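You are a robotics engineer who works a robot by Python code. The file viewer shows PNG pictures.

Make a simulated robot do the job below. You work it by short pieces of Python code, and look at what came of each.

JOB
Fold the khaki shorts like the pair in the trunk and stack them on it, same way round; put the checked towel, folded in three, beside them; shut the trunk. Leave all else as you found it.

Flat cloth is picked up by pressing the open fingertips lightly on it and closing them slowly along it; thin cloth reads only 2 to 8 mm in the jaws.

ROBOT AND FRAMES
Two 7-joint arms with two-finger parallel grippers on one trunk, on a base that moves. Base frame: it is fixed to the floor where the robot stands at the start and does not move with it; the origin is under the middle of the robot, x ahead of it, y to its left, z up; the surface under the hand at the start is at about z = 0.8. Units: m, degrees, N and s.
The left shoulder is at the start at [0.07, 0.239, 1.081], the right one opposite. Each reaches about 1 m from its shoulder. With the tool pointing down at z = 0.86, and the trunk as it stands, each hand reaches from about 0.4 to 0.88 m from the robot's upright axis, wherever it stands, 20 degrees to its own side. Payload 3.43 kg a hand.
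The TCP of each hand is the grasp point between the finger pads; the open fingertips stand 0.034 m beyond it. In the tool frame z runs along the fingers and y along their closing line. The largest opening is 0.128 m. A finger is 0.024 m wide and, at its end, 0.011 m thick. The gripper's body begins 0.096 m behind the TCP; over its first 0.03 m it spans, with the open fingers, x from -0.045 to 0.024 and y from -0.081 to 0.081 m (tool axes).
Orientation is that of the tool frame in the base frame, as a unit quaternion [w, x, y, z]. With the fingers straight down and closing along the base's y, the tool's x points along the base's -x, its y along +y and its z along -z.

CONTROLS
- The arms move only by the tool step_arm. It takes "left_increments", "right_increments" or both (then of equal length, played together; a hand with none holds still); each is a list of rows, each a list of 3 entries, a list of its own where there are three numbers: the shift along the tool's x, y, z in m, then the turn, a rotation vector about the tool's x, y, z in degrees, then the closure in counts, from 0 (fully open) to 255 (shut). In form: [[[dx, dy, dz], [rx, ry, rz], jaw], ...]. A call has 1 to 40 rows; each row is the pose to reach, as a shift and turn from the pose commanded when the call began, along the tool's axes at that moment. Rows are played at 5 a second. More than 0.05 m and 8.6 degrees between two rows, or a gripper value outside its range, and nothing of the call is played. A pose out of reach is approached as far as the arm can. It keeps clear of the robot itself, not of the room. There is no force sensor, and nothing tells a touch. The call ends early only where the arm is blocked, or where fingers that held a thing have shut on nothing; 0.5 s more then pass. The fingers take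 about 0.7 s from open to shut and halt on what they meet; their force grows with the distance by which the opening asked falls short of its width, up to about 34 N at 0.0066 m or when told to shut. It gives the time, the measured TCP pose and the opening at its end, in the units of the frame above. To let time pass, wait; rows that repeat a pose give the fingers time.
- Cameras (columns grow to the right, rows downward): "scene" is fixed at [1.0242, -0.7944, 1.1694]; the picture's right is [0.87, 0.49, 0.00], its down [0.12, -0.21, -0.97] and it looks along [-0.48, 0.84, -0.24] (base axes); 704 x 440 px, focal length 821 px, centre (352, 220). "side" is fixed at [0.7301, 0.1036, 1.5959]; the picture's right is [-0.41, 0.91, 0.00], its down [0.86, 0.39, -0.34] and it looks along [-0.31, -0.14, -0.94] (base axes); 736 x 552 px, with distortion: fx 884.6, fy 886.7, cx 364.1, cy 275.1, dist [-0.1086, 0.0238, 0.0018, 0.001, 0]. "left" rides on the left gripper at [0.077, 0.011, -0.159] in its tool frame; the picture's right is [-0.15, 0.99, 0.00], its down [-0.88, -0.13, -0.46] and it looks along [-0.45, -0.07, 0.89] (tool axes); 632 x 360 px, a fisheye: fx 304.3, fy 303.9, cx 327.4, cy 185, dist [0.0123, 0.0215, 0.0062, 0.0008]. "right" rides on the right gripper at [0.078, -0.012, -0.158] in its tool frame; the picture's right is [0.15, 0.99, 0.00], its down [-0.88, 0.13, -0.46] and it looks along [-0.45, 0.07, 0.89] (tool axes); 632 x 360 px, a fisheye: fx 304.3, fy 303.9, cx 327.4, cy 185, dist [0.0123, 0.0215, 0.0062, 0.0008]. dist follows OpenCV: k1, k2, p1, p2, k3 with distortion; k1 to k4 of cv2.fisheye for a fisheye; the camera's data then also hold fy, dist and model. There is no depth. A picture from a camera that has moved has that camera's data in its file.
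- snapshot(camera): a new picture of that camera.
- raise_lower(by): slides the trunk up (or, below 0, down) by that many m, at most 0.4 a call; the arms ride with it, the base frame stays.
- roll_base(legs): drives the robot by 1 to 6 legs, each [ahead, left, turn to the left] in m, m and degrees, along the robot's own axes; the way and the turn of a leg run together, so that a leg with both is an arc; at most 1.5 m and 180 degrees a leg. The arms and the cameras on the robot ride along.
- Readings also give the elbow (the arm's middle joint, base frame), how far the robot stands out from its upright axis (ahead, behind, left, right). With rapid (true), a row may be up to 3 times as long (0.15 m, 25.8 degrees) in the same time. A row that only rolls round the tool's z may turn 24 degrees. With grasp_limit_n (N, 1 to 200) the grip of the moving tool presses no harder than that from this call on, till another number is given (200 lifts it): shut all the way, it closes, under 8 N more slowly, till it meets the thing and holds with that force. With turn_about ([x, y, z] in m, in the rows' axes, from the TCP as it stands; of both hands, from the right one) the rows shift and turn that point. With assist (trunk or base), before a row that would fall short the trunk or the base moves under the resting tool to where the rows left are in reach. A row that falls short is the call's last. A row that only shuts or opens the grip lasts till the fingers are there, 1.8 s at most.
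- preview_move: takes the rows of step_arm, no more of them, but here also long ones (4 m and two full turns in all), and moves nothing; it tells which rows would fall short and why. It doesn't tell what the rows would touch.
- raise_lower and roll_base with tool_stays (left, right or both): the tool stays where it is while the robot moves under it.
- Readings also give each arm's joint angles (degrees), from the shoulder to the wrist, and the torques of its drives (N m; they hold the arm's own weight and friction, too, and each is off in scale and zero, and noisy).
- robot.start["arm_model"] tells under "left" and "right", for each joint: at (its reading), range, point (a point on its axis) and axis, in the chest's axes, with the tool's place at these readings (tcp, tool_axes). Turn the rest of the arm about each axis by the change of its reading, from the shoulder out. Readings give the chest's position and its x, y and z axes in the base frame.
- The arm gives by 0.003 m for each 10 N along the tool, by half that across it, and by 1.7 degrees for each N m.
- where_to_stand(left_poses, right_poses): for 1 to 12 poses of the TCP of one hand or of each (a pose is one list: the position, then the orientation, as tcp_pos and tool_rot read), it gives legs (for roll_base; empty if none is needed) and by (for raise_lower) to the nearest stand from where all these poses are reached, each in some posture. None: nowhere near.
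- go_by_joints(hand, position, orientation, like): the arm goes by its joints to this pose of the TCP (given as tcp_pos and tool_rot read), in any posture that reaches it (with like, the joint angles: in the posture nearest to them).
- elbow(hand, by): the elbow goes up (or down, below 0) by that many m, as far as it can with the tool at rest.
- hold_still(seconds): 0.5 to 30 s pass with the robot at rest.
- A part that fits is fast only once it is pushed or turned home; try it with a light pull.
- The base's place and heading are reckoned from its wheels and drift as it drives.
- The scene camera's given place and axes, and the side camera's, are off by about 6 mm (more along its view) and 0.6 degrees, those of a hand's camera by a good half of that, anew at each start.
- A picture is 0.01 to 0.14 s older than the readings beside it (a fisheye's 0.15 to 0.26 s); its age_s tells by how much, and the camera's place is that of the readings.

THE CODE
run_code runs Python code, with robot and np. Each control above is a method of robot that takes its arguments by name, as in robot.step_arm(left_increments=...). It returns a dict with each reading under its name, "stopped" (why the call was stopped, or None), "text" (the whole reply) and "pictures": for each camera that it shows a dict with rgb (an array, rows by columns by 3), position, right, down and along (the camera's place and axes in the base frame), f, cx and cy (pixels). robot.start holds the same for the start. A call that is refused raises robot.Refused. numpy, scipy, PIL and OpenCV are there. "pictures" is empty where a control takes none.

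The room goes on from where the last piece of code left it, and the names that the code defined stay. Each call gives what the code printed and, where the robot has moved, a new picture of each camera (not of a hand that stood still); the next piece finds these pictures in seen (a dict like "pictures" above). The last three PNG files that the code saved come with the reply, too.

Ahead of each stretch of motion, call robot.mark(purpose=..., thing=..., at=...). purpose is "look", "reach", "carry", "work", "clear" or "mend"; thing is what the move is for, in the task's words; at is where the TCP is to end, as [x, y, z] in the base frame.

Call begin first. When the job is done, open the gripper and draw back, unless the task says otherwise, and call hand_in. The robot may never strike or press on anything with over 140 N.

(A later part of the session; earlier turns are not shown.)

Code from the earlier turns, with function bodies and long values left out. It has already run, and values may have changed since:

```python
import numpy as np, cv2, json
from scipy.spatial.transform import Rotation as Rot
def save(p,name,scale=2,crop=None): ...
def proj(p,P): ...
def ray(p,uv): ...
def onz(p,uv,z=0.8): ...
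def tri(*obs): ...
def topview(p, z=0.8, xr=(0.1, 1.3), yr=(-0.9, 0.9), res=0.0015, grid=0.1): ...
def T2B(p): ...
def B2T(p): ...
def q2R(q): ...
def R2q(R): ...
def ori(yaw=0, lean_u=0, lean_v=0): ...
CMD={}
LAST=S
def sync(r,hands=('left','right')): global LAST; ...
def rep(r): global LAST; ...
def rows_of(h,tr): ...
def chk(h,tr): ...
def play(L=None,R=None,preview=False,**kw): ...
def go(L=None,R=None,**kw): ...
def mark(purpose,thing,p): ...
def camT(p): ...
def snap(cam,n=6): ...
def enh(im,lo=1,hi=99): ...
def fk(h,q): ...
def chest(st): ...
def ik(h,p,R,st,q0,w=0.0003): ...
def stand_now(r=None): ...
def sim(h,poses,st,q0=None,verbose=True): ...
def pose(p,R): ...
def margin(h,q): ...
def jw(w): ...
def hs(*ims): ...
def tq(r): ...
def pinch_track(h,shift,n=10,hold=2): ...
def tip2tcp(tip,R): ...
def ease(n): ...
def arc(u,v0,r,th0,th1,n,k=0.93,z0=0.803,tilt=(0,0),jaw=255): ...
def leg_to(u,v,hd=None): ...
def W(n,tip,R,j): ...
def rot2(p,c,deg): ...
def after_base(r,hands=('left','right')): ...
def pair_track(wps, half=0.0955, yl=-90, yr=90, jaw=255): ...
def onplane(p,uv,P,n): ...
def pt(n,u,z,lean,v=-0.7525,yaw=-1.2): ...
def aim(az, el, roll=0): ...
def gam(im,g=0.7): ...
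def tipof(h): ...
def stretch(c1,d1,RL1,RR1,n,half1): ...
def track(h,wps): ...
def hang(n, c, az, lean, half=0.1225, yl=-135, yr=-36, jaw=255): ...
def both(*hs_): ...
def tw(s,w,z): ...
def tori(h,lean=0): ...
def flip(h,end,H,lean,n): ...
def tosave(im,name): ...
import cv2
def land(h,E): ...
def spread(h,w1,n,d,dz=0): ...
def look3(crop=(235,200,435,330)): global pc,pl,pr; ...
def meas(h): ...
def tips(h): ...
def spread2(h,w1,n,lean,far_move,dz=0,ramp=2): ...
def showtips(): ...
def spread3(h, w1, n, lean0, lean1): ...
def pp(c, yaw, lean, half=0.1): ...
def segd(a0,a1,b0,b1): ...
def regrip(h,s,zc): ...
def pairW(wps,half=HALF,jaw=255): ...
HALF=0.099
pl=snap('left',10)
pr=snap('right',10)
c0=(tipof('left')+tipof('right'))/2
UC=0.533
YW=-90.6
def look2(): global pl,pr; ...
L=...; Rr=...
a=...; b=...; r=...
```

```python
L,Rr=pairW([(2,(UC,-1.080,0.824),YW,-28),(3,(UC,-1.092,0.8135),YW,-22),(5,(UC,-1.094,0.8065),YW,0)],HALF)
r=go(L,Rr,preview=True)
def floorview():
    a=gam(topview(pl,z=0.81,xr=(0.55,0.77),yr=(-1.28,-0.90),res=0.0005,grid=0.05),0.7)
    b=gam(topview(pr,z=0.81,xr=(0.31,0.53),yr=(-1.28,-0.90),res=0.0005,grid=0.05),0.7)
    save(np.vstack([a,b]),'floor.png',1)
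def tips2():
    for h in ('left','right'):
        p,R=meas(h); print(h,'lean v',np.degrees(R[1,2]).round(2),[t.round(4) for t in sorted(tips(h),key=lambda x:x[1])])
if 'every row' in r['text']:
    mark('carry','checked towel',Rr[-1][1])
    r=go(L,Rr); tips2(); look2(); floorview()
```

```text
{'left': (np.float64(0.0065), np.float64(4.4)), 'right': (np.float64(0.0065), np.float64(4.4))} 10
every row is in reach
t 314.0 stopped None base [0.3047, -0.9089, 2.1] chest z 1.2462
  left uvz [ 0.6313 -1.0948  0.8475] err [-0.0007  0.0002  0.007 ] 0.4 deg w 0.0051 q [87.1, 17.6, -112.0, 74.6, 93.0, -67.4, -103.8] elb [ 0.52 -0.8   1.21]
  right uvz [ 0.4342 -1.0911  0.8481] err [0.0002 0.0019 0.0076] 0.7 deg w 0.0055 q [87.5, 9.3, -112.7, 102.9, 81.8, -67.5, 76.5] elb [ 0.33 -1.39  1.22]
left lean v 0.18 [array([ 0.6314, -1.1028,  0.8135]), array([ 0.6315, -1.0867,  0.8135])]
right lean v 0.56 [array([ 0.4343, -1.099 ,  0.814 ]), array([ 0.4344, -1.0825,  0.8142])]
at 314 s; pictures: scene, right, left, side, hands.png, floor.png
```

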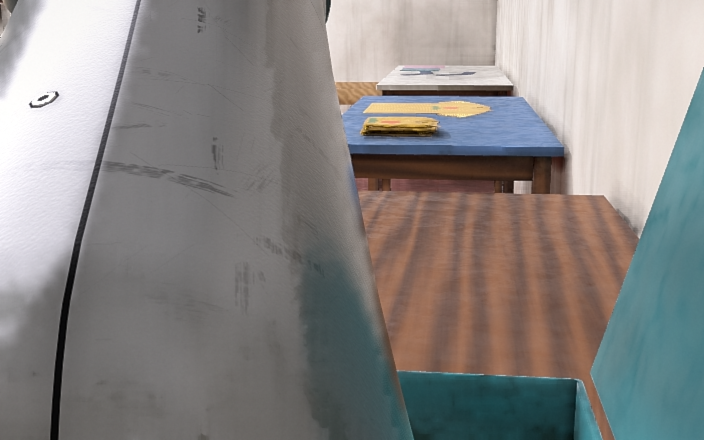

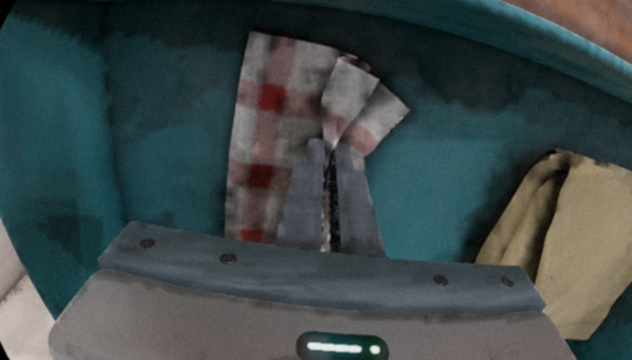

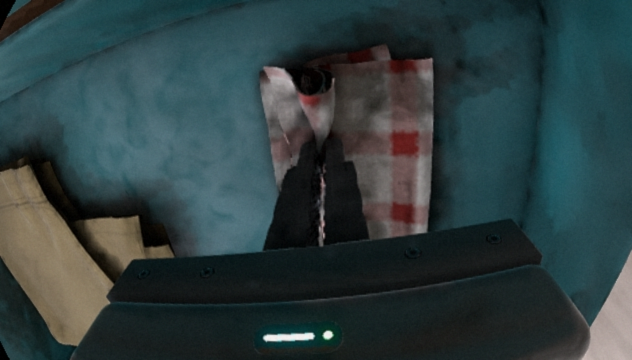

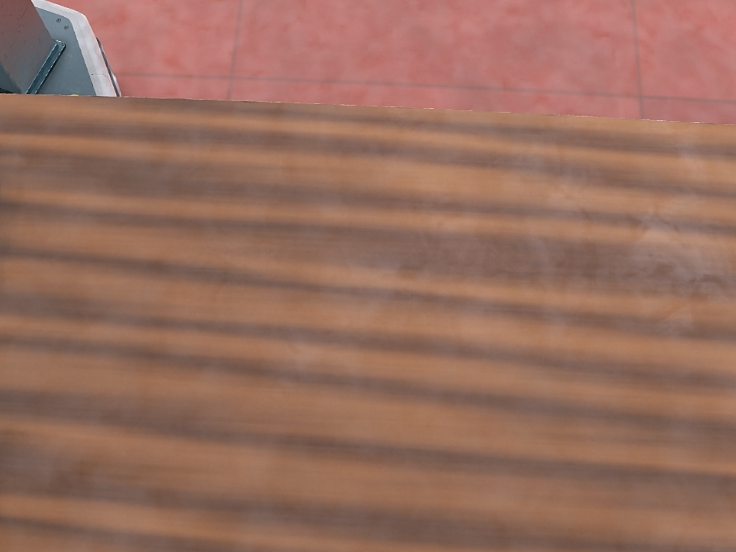

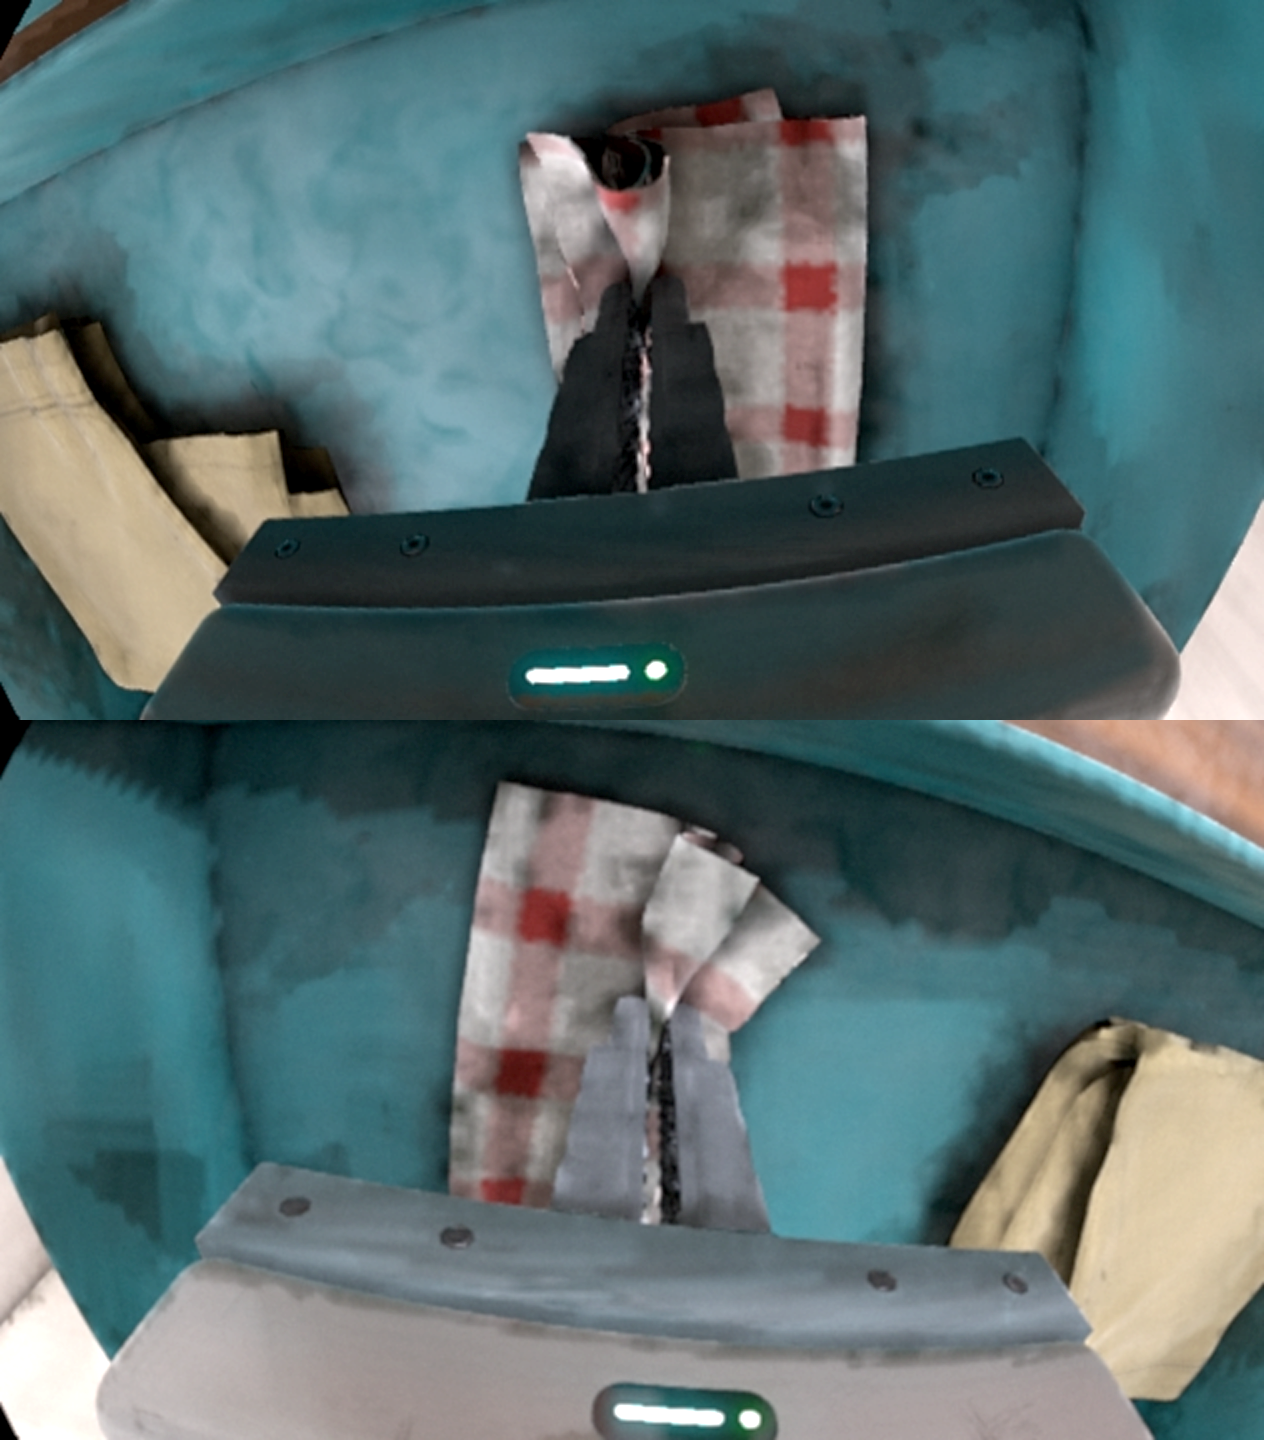

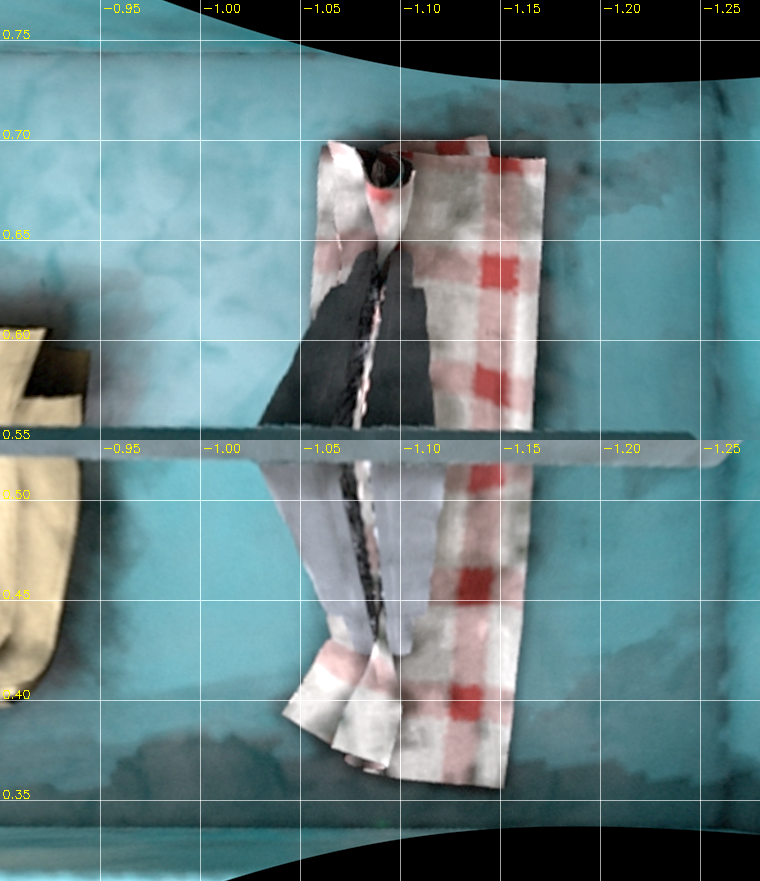

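```python
pl=snap('left',20); pr=snap('right',20)
a=gam(enh(cv2.resize(pl['rgb'][30:170,245:450],None,fx=6,fy=6,interpolation=cv2.INTER_CUBIC)),0.6)
b=gam(enh(cv2.resize(pr['rgb'][20:180,215:420],None,fx=6,fy=6,interpolation=cv2.INTER_CUBIC)),0.7)
save(a,'a.png',1); save(b,'b.png',1); tq(LAST)
```

```text
tq [24.24, 0.35, 4.86, -1.97, -0.96, 0.82, -0.12] [19.24, 1.56, 1.43, -1.85, 0.17, -0.72, -0.29]
at 314 s; pictures: a.png, b.png
```

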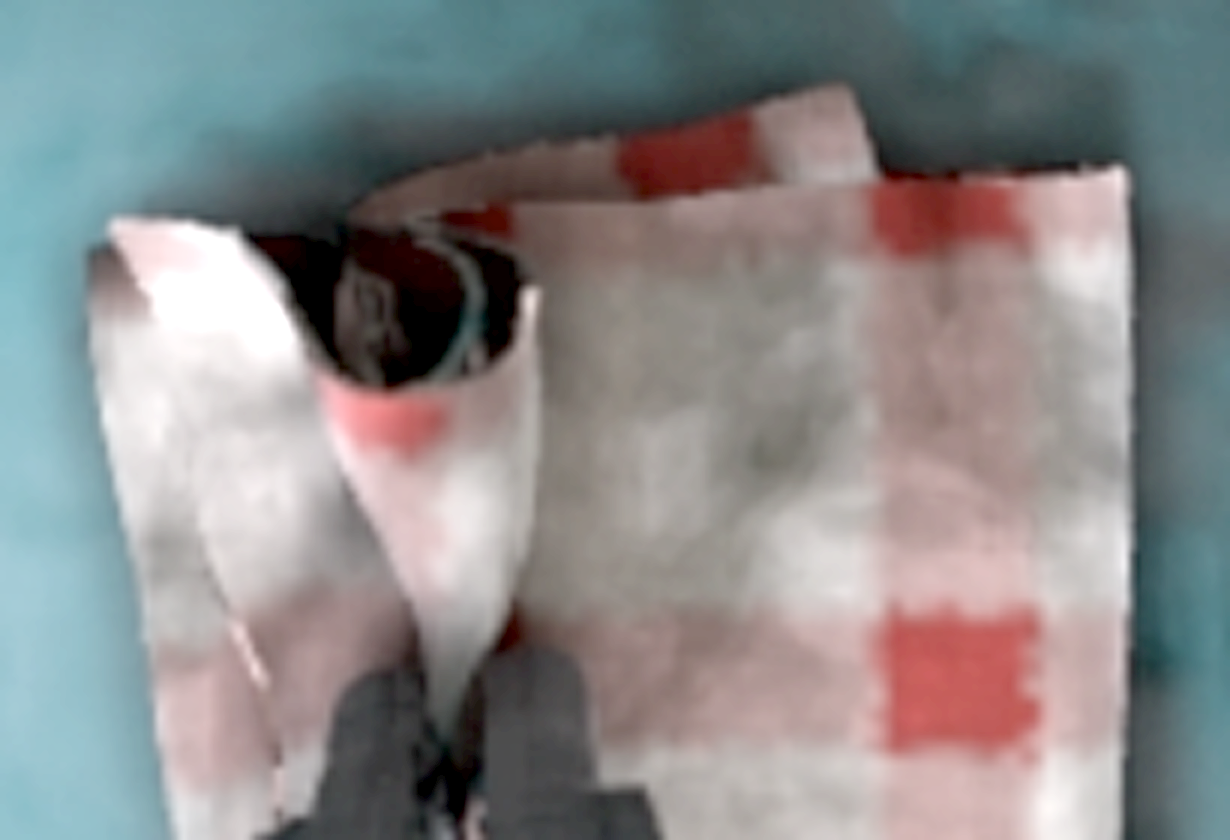

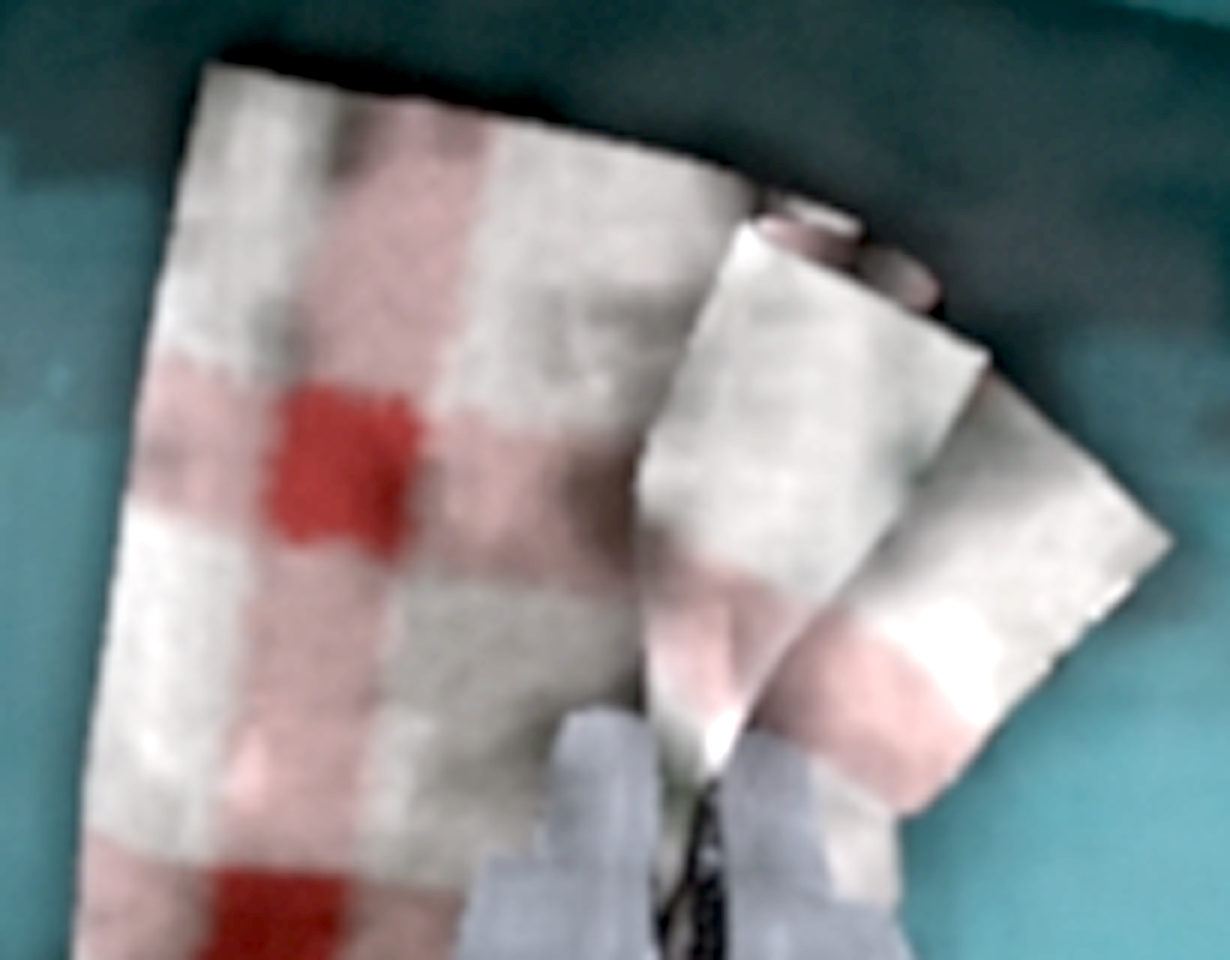

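```python
L,Rr=pairW([(2,(UC,-1.092,0.8170),YW,-3),(5,(UC,-1.068,0.8160),YW,-5),(3,(UC,-1.066,0.8065),YW,0)],HALF)
mark('carry','checked towel',Rr[-1][1])
r=go(L,Rr); tips2(); look2(); floorview()
```

```text
t 316.4 stopped None base [0.3047, -0.9089, 2.1] chest z 1.2462
  left uvz [ 0.6316 -1.0663  0.8432] err [-0.0004  0.0007  0.0027] 0.3 deg w 0.0039 q [87.0, 21.6, -111.9, 78.9, 91.2, -66.9, -103.2] elb [ 0.52 -0.77  1.21]
  right uvz [ 0.4348 -1.064   0.8432] err [0.0008 0.001  0.0027] 0.2 deg w 0.0043 q [86.5, 5.6, -112.1, 101.2, 81.5, -68.8, 79.1] elb [ 0.34 -1.36  1.21]
left lean v 0.07 [array([ 0.6317, -1.0737,  0.8092]), array([ 0.6318, -1.0588,  0.8092])]
right lean v -0.11 [array([ 0.4347, -1.0717,  0.8092]), array([ 0.4349, -1.0564,  0.8092])]
at 316 s; pictures: scene, right, left, side, hands.png, floor.png
```

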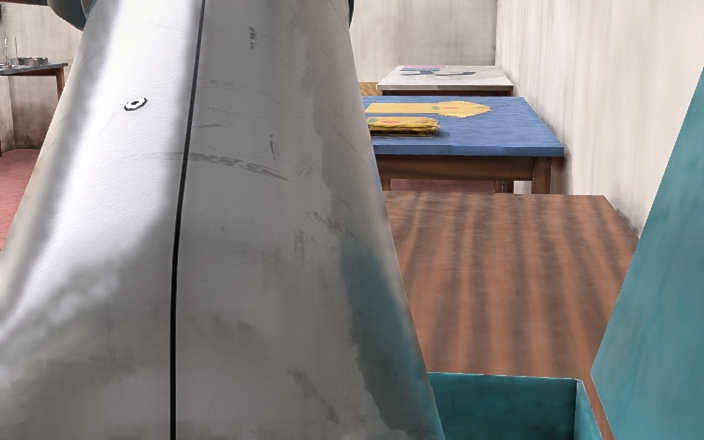

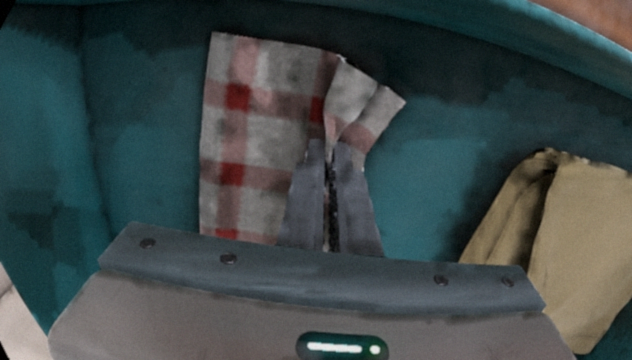

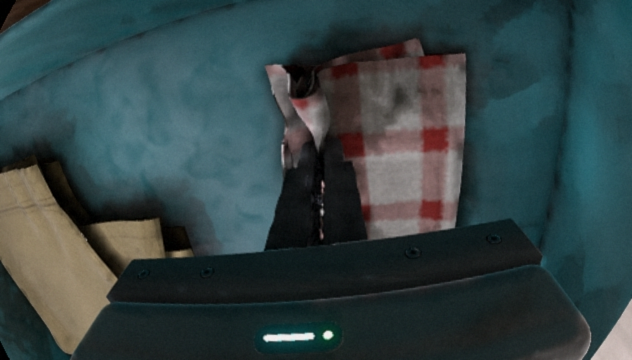

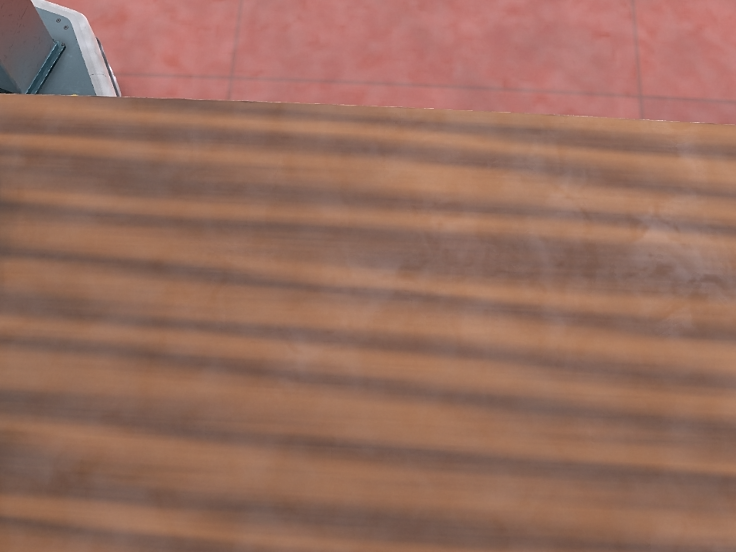

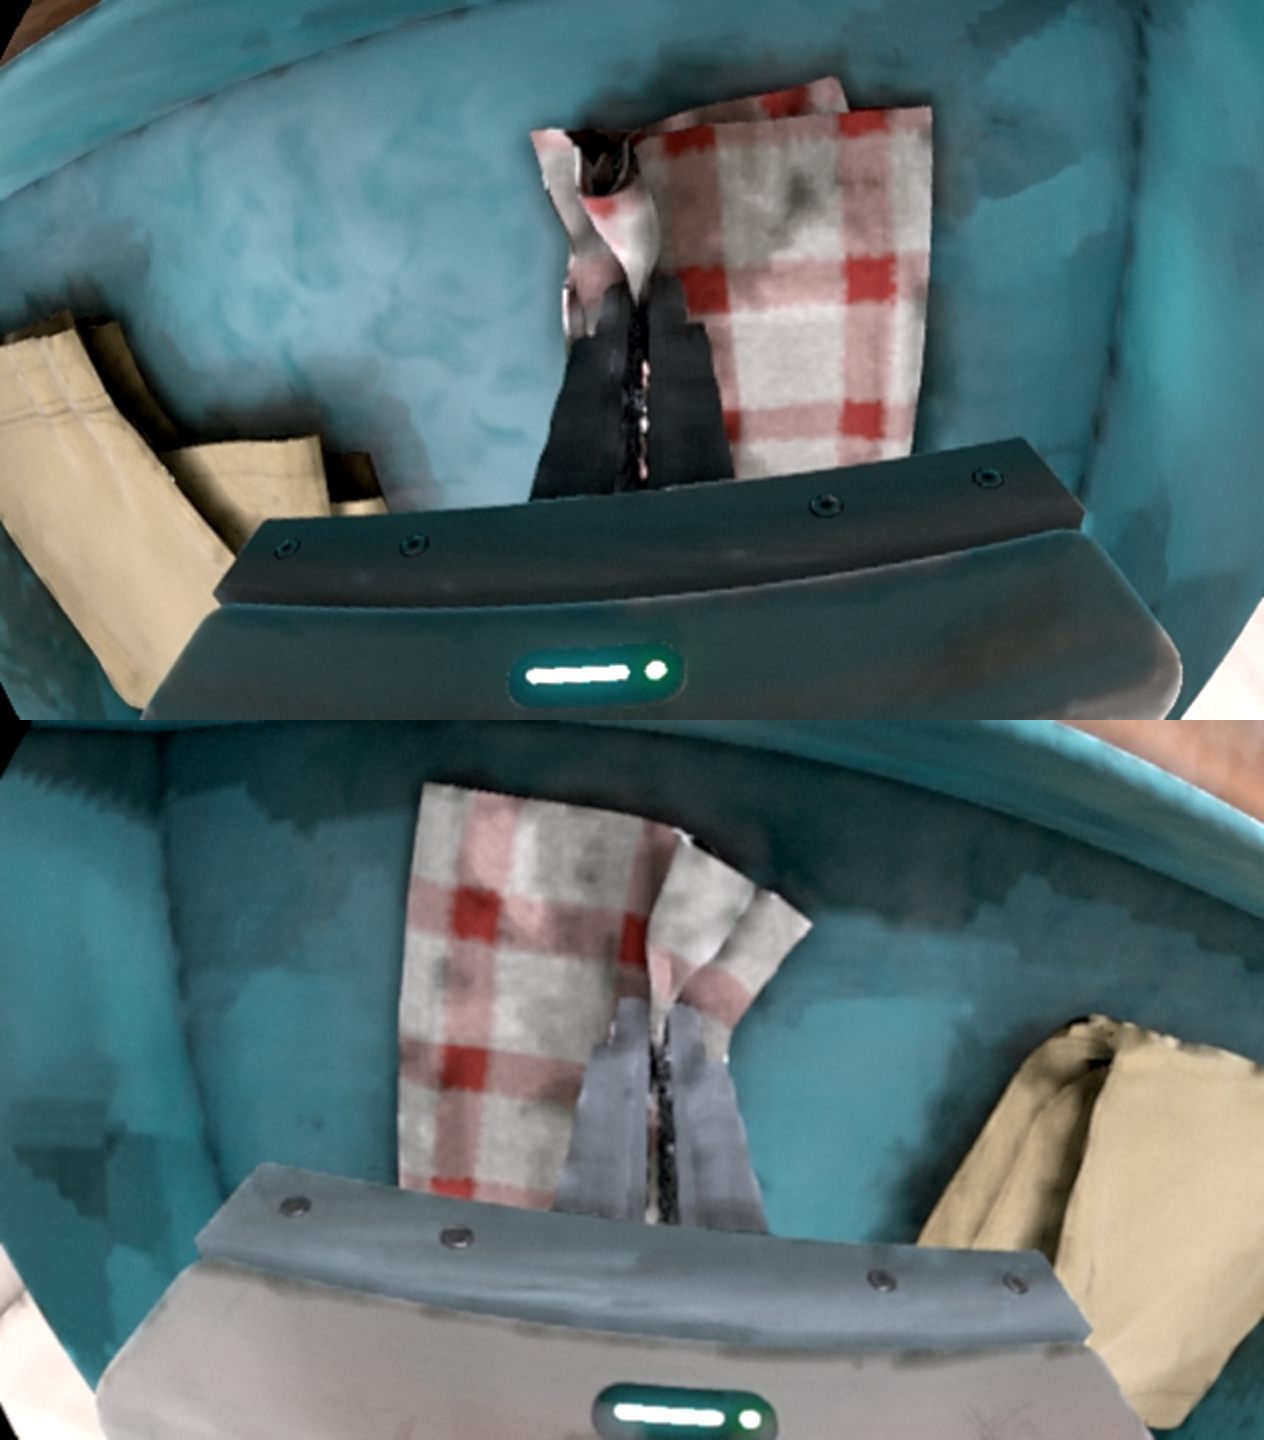

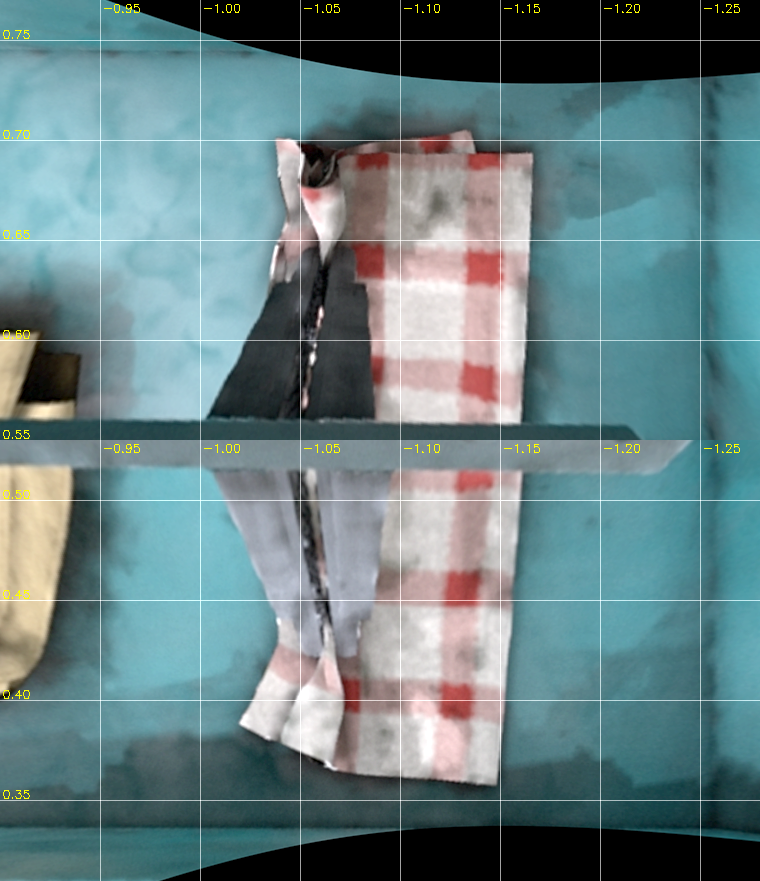

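```python
dV=np.array([np.sin(np.radians(0.6)),1,0])
def unpinch(h,w1,n):
    p0,R0=CMD[h]; out=[]
    for i in range(1,n+1):
        w=0.012+(w1-0.012)*(i-1)/(n-1)
        out.append((p0+dV*(w-0.004)/2,R0,jw(w)))
    return out
mark('work','checked towel',CMD['right'][0]+0.031*dV)
r=play(unpinch('left',0.066,11),unpinch('right',0.066,11)); tips2(); look2(); floorview()
```

```text
t 319.1 stopped None base [0.3047, -0.9089, 2.1] chest z 1.2476
  left uvz [ 0.6333 -1.0356  0.8423] err [0.0009 0.0004 0.0018] 0.4 deg w 0.0655 q [87.7, 25.4, -113.1, 82.4, 90.5, -65.5, -103.5] elb [ 0.52 -0.74  1.22]
  right uvz [ 0.4342 -1.0336  0.8417] err [-0.0001  0.0004  0.0012] 0.1 deg w 0.0659 q [86.0, 1.8, -112.0, 99.2, 81.9, -68.9, 80.8] elb [ 0.34 -1.34  1.21]
left lean v -0.18 [array([ 0.6331, -1.074 ,  0.8084]), array([ 0.6338, -0.9975,  0.8082])]
right lean v 0.02 [array([ 0.4337, -1.072 ,  0.8077]), array([ 0.4345, -0.9951,  0.8077])]
at 319 s; pictures: scene, right, left, side, hands.png, floor.png
```

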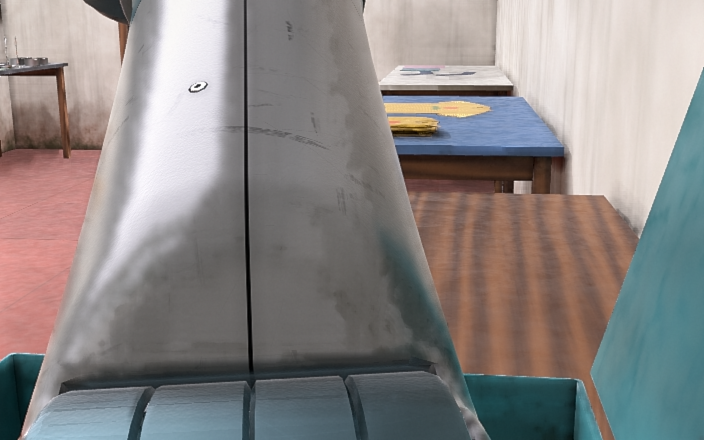

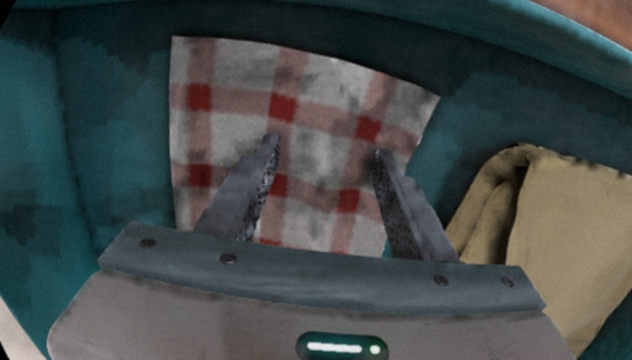

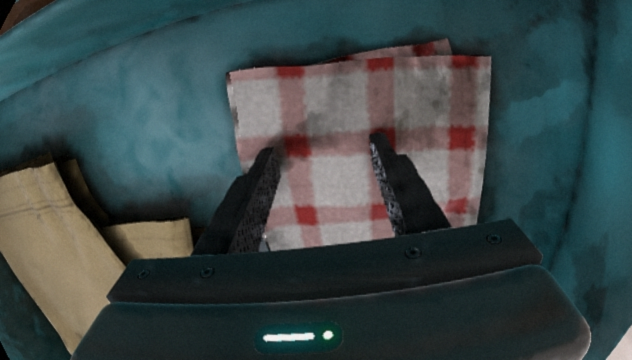

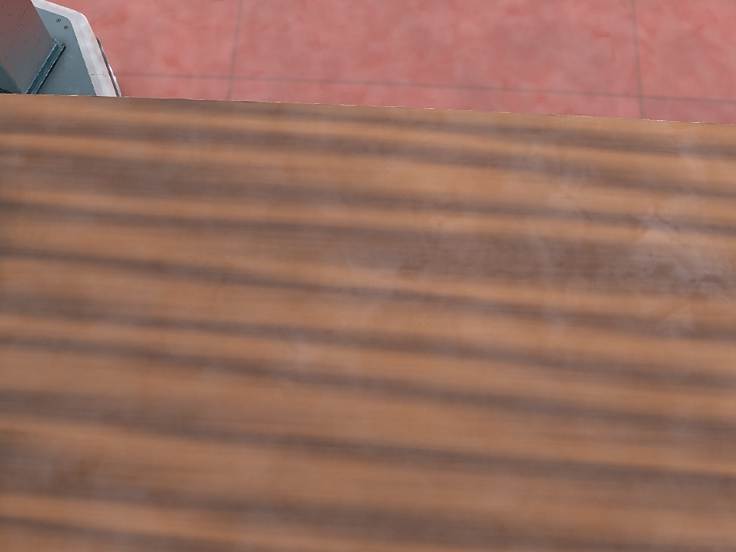

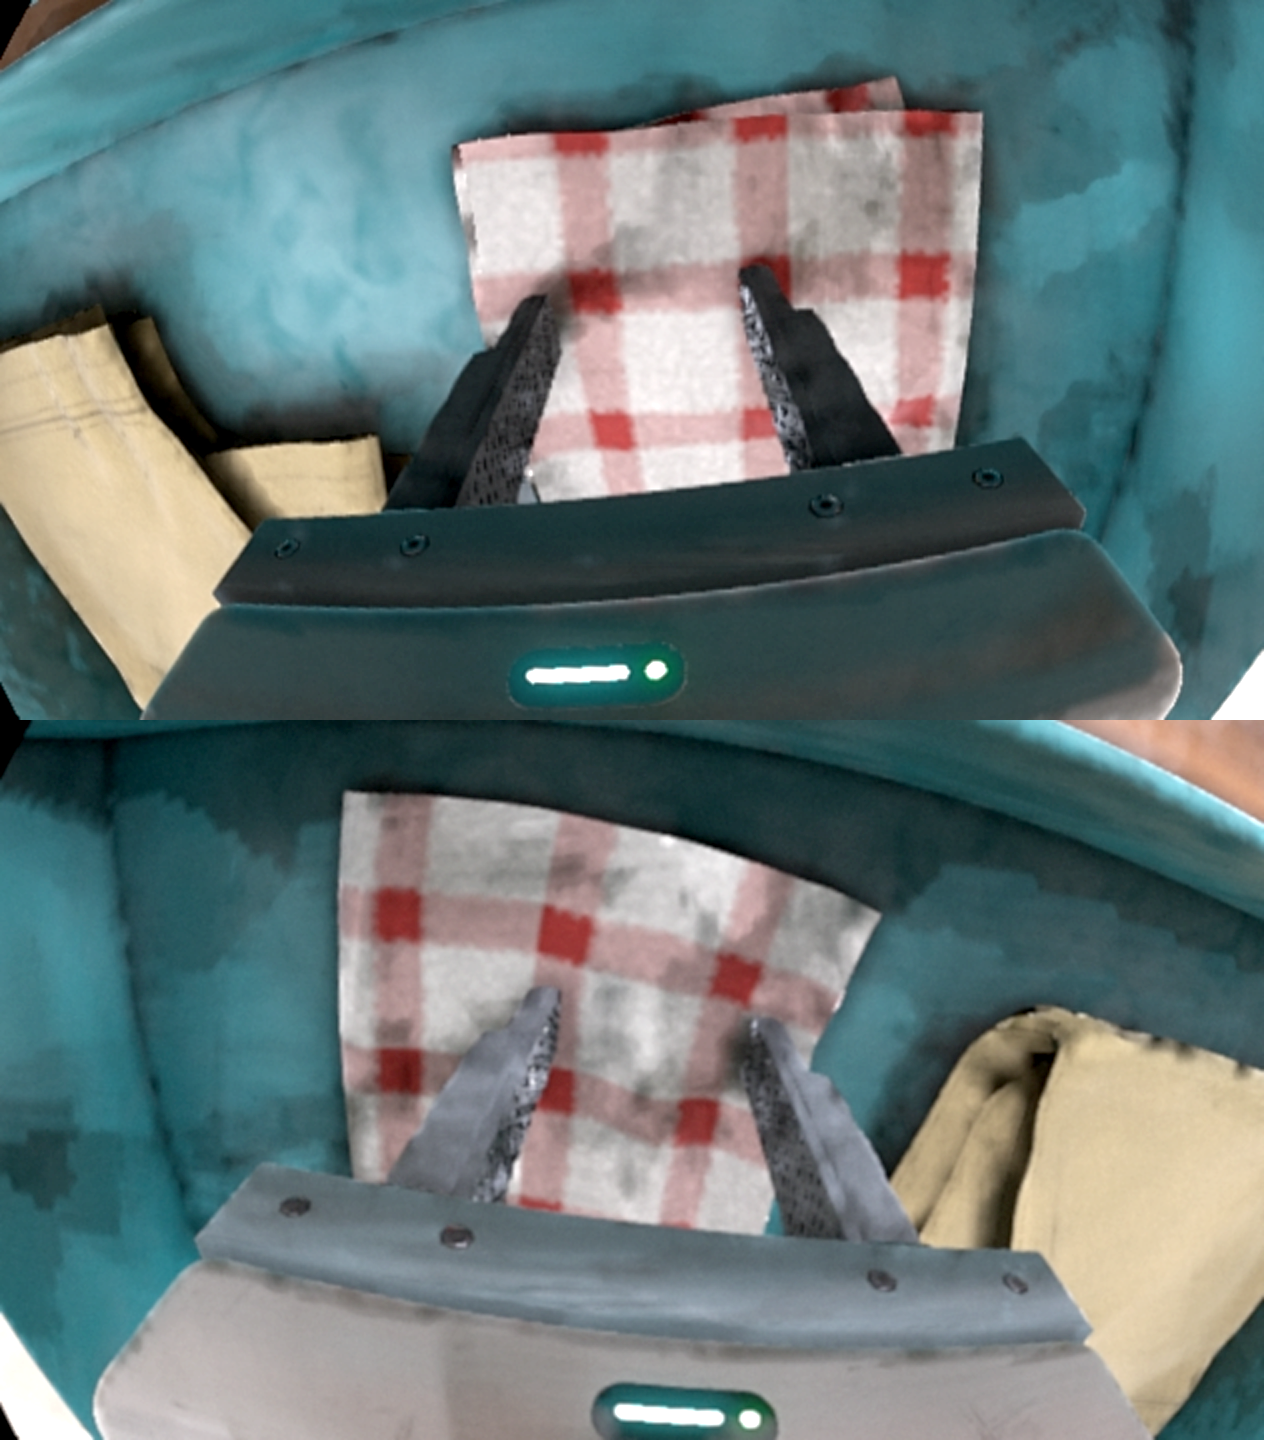

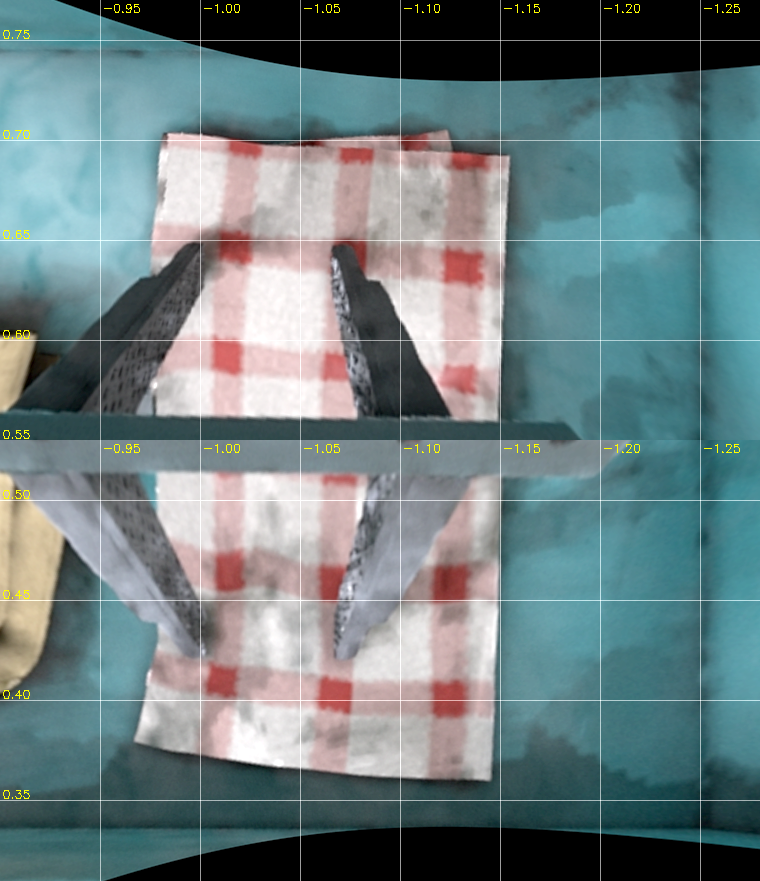

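```python
pL=CMD['left'][0]; pR=CMD['right'][0]
L=[(3,pL+[0,0,0.035],None,None),(7,np.array([0.60,-0.98,1.13]),ori(-150,8,0),jw(0.066))]
Rr=[(3,pR+[0,0,0.035],None,None),(7,np.array([0.385,-1.10,1.10]),ori(0,8,0),jw(0.066))]
r=go(L,Rr,preview=True)
if 'every row' in r['text']:
    mark('clear','checked towel',Rr[-1][1])
    r=go(L,Rr); look2()
    a=gam(topview(pl,z=0.812,xr=(0.30,0.78),yr=(-1.30,-0.56),res=0.0007,grid=0.05),0.7)
    b=gam(topview(pr,z=0.812,xr=(0.30,0.78),yr=(-1.30,-0.56),res=0.0007,grid=0.05),0.7)
    save(np.vstack([a,b]),'floor.png',1)
```

```text
{'left': (np.float64(0.0483), np.float64(4.5)), 'right': (np.float64(0.0439), np.float64(1.1))} 10
every row is in reach
t 322.1 stopped None base [0.3047, -0.9089, 2.1] chest z 1.2465
  left uvz [ 0.6002 -0.9792  1.1303] err [0.0002 0.0008 0.0003] 0.2 deg w 0.0655 q [114.9, 36.8, -107.0, 103.5, 101.0, -83.0, -66.9] elb [ 0.49 -0.65  1.39]
  right uvz [ 0.385  -1.0989  1.1002] err [-0.      0.0011  0.0002] 0.2 deg w 0.0659 q [109.8, 16.4, -95.9, 122.3, 97.7, -79.5, 85.7] elb [ 0.28 -1.42  1.39]
at 322 s; pictures: scene, right, left, side, hands.png, floor.png
```

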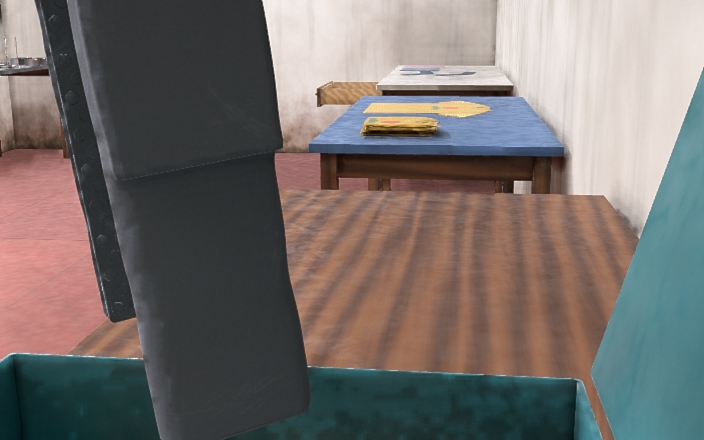

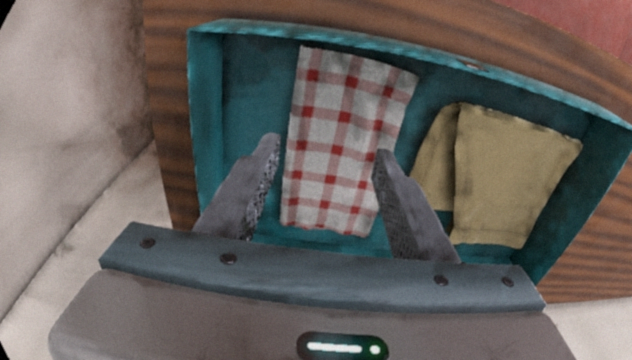

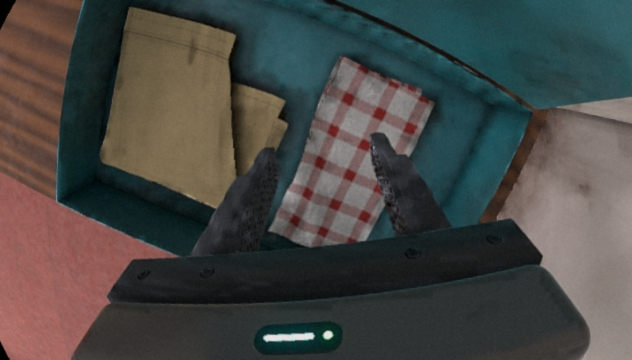

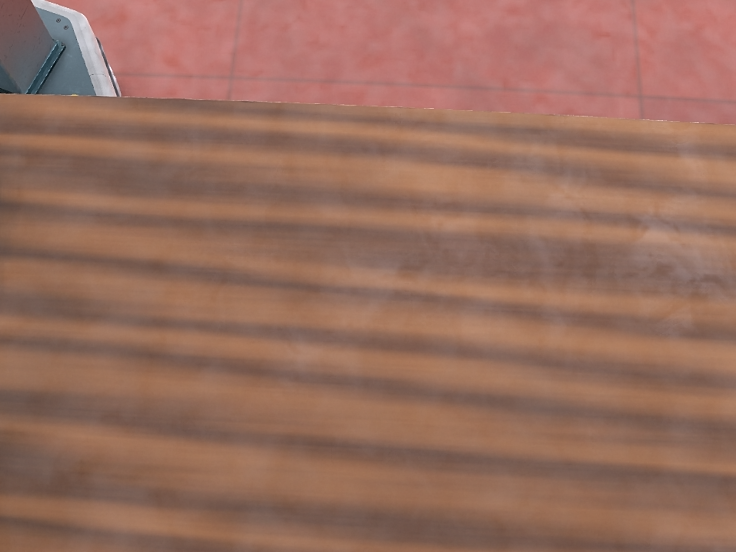

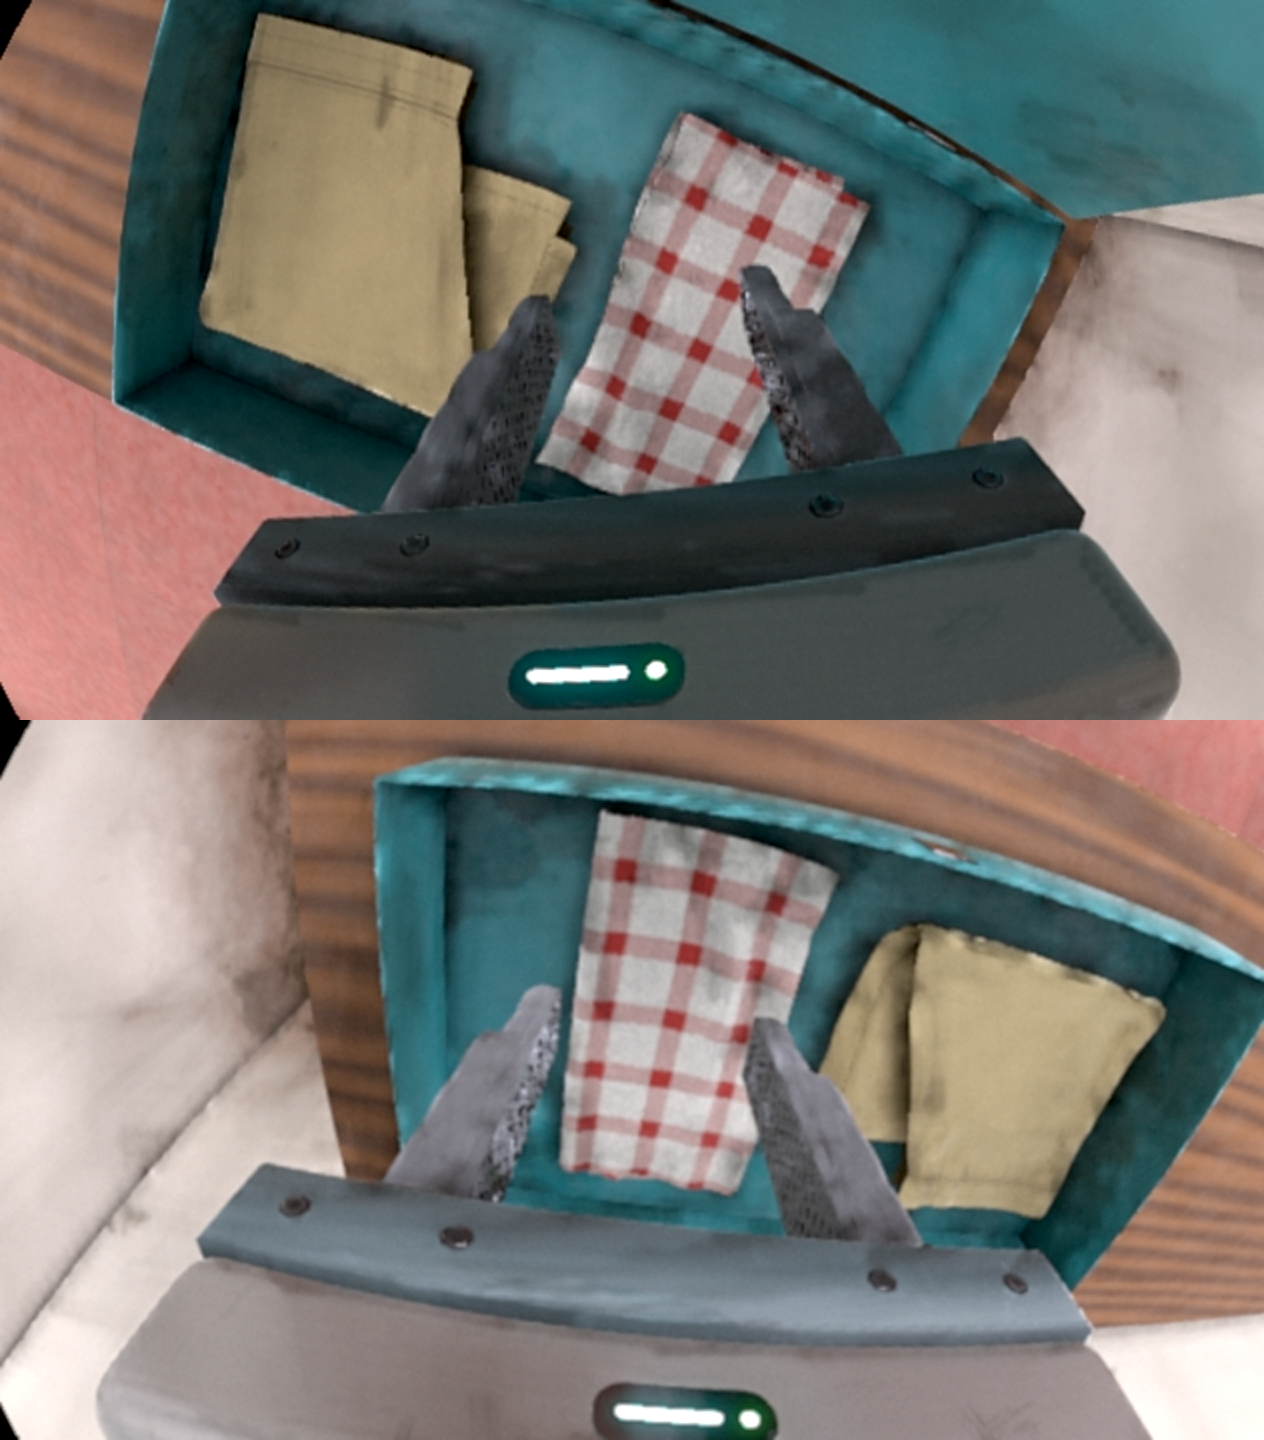

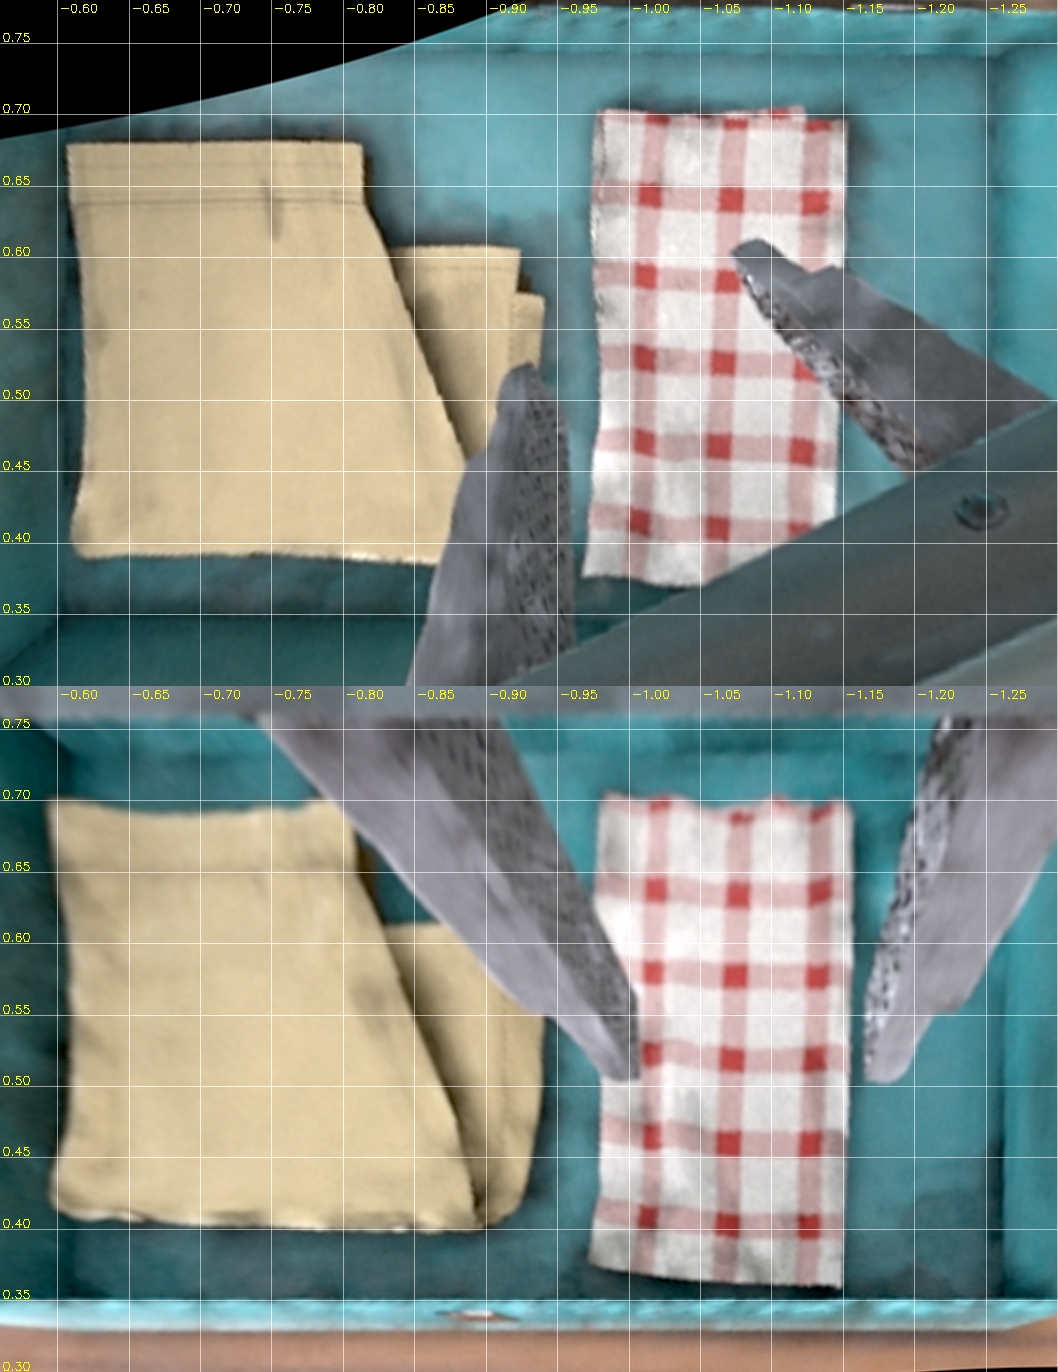

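```python
def Rz(a): return Rot.from_euler('z',a,degrees=True).as_matrix()
def lidR(az,al): return Rz(az)@ori(-90,90-al)
RLp=lidR(-12,28); RRp=aim(28,38)
o=sim('left',[(np.array([0.66,-0.90,1.37]),RLp)],stand_now()); o=sim('right',[(np.array([0.24,-1.39,1.10]),RRp)],stand_now())
ang=lambda A,B: np.degrees(Rot.from_matrix(A.T@B).magnitude())
print(ang(CMD['left'][1],RLp),ang(CMD['right'][1],RRp))
L=[(15,np.array([0.66,-0.90,1.37]),RLp,jw(0.07))]
Rr=[(15,np.array([0.24,-1.39,1.10]),RRp,jw(0.07))]
r=go(L,Rr,preview=True)
```

```text
left [ 0.66 -0.9   1.37] err 0.000 [124.  54. -93. 121.  61. -84. -15.] elb [ 0.43 -0.53  1.4 ] wr [ 0.46 -0.86  1.48]
right [ 0.24 -1.39  1.1 ] err 0.011 [ 108.   99. -106.  143.   95.  -41.   -6.] elb [-0.24 -1.6   1.23] wr [ 0.08 -1.49  1.25]
71.76522604160303 51.777761368191534
{'left': (np.float64(0.0216), np.float64(6.0)), 'right': (np.float64(0.027), np.float64(4.3))} 15
right hand would fall short: row 6, 7, 8, 9, 10, 11, 12, 13, 14, 15 (row 6: joint 4 at its end (1 is at the shoulder); short by 0.005 m and 1.0 degrees; the last pose is in reach with the trunk moved by -0.1 m; with assist the robot looks for a place from which the rows are in reach)
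at 322 s; pictures: scene, side
```

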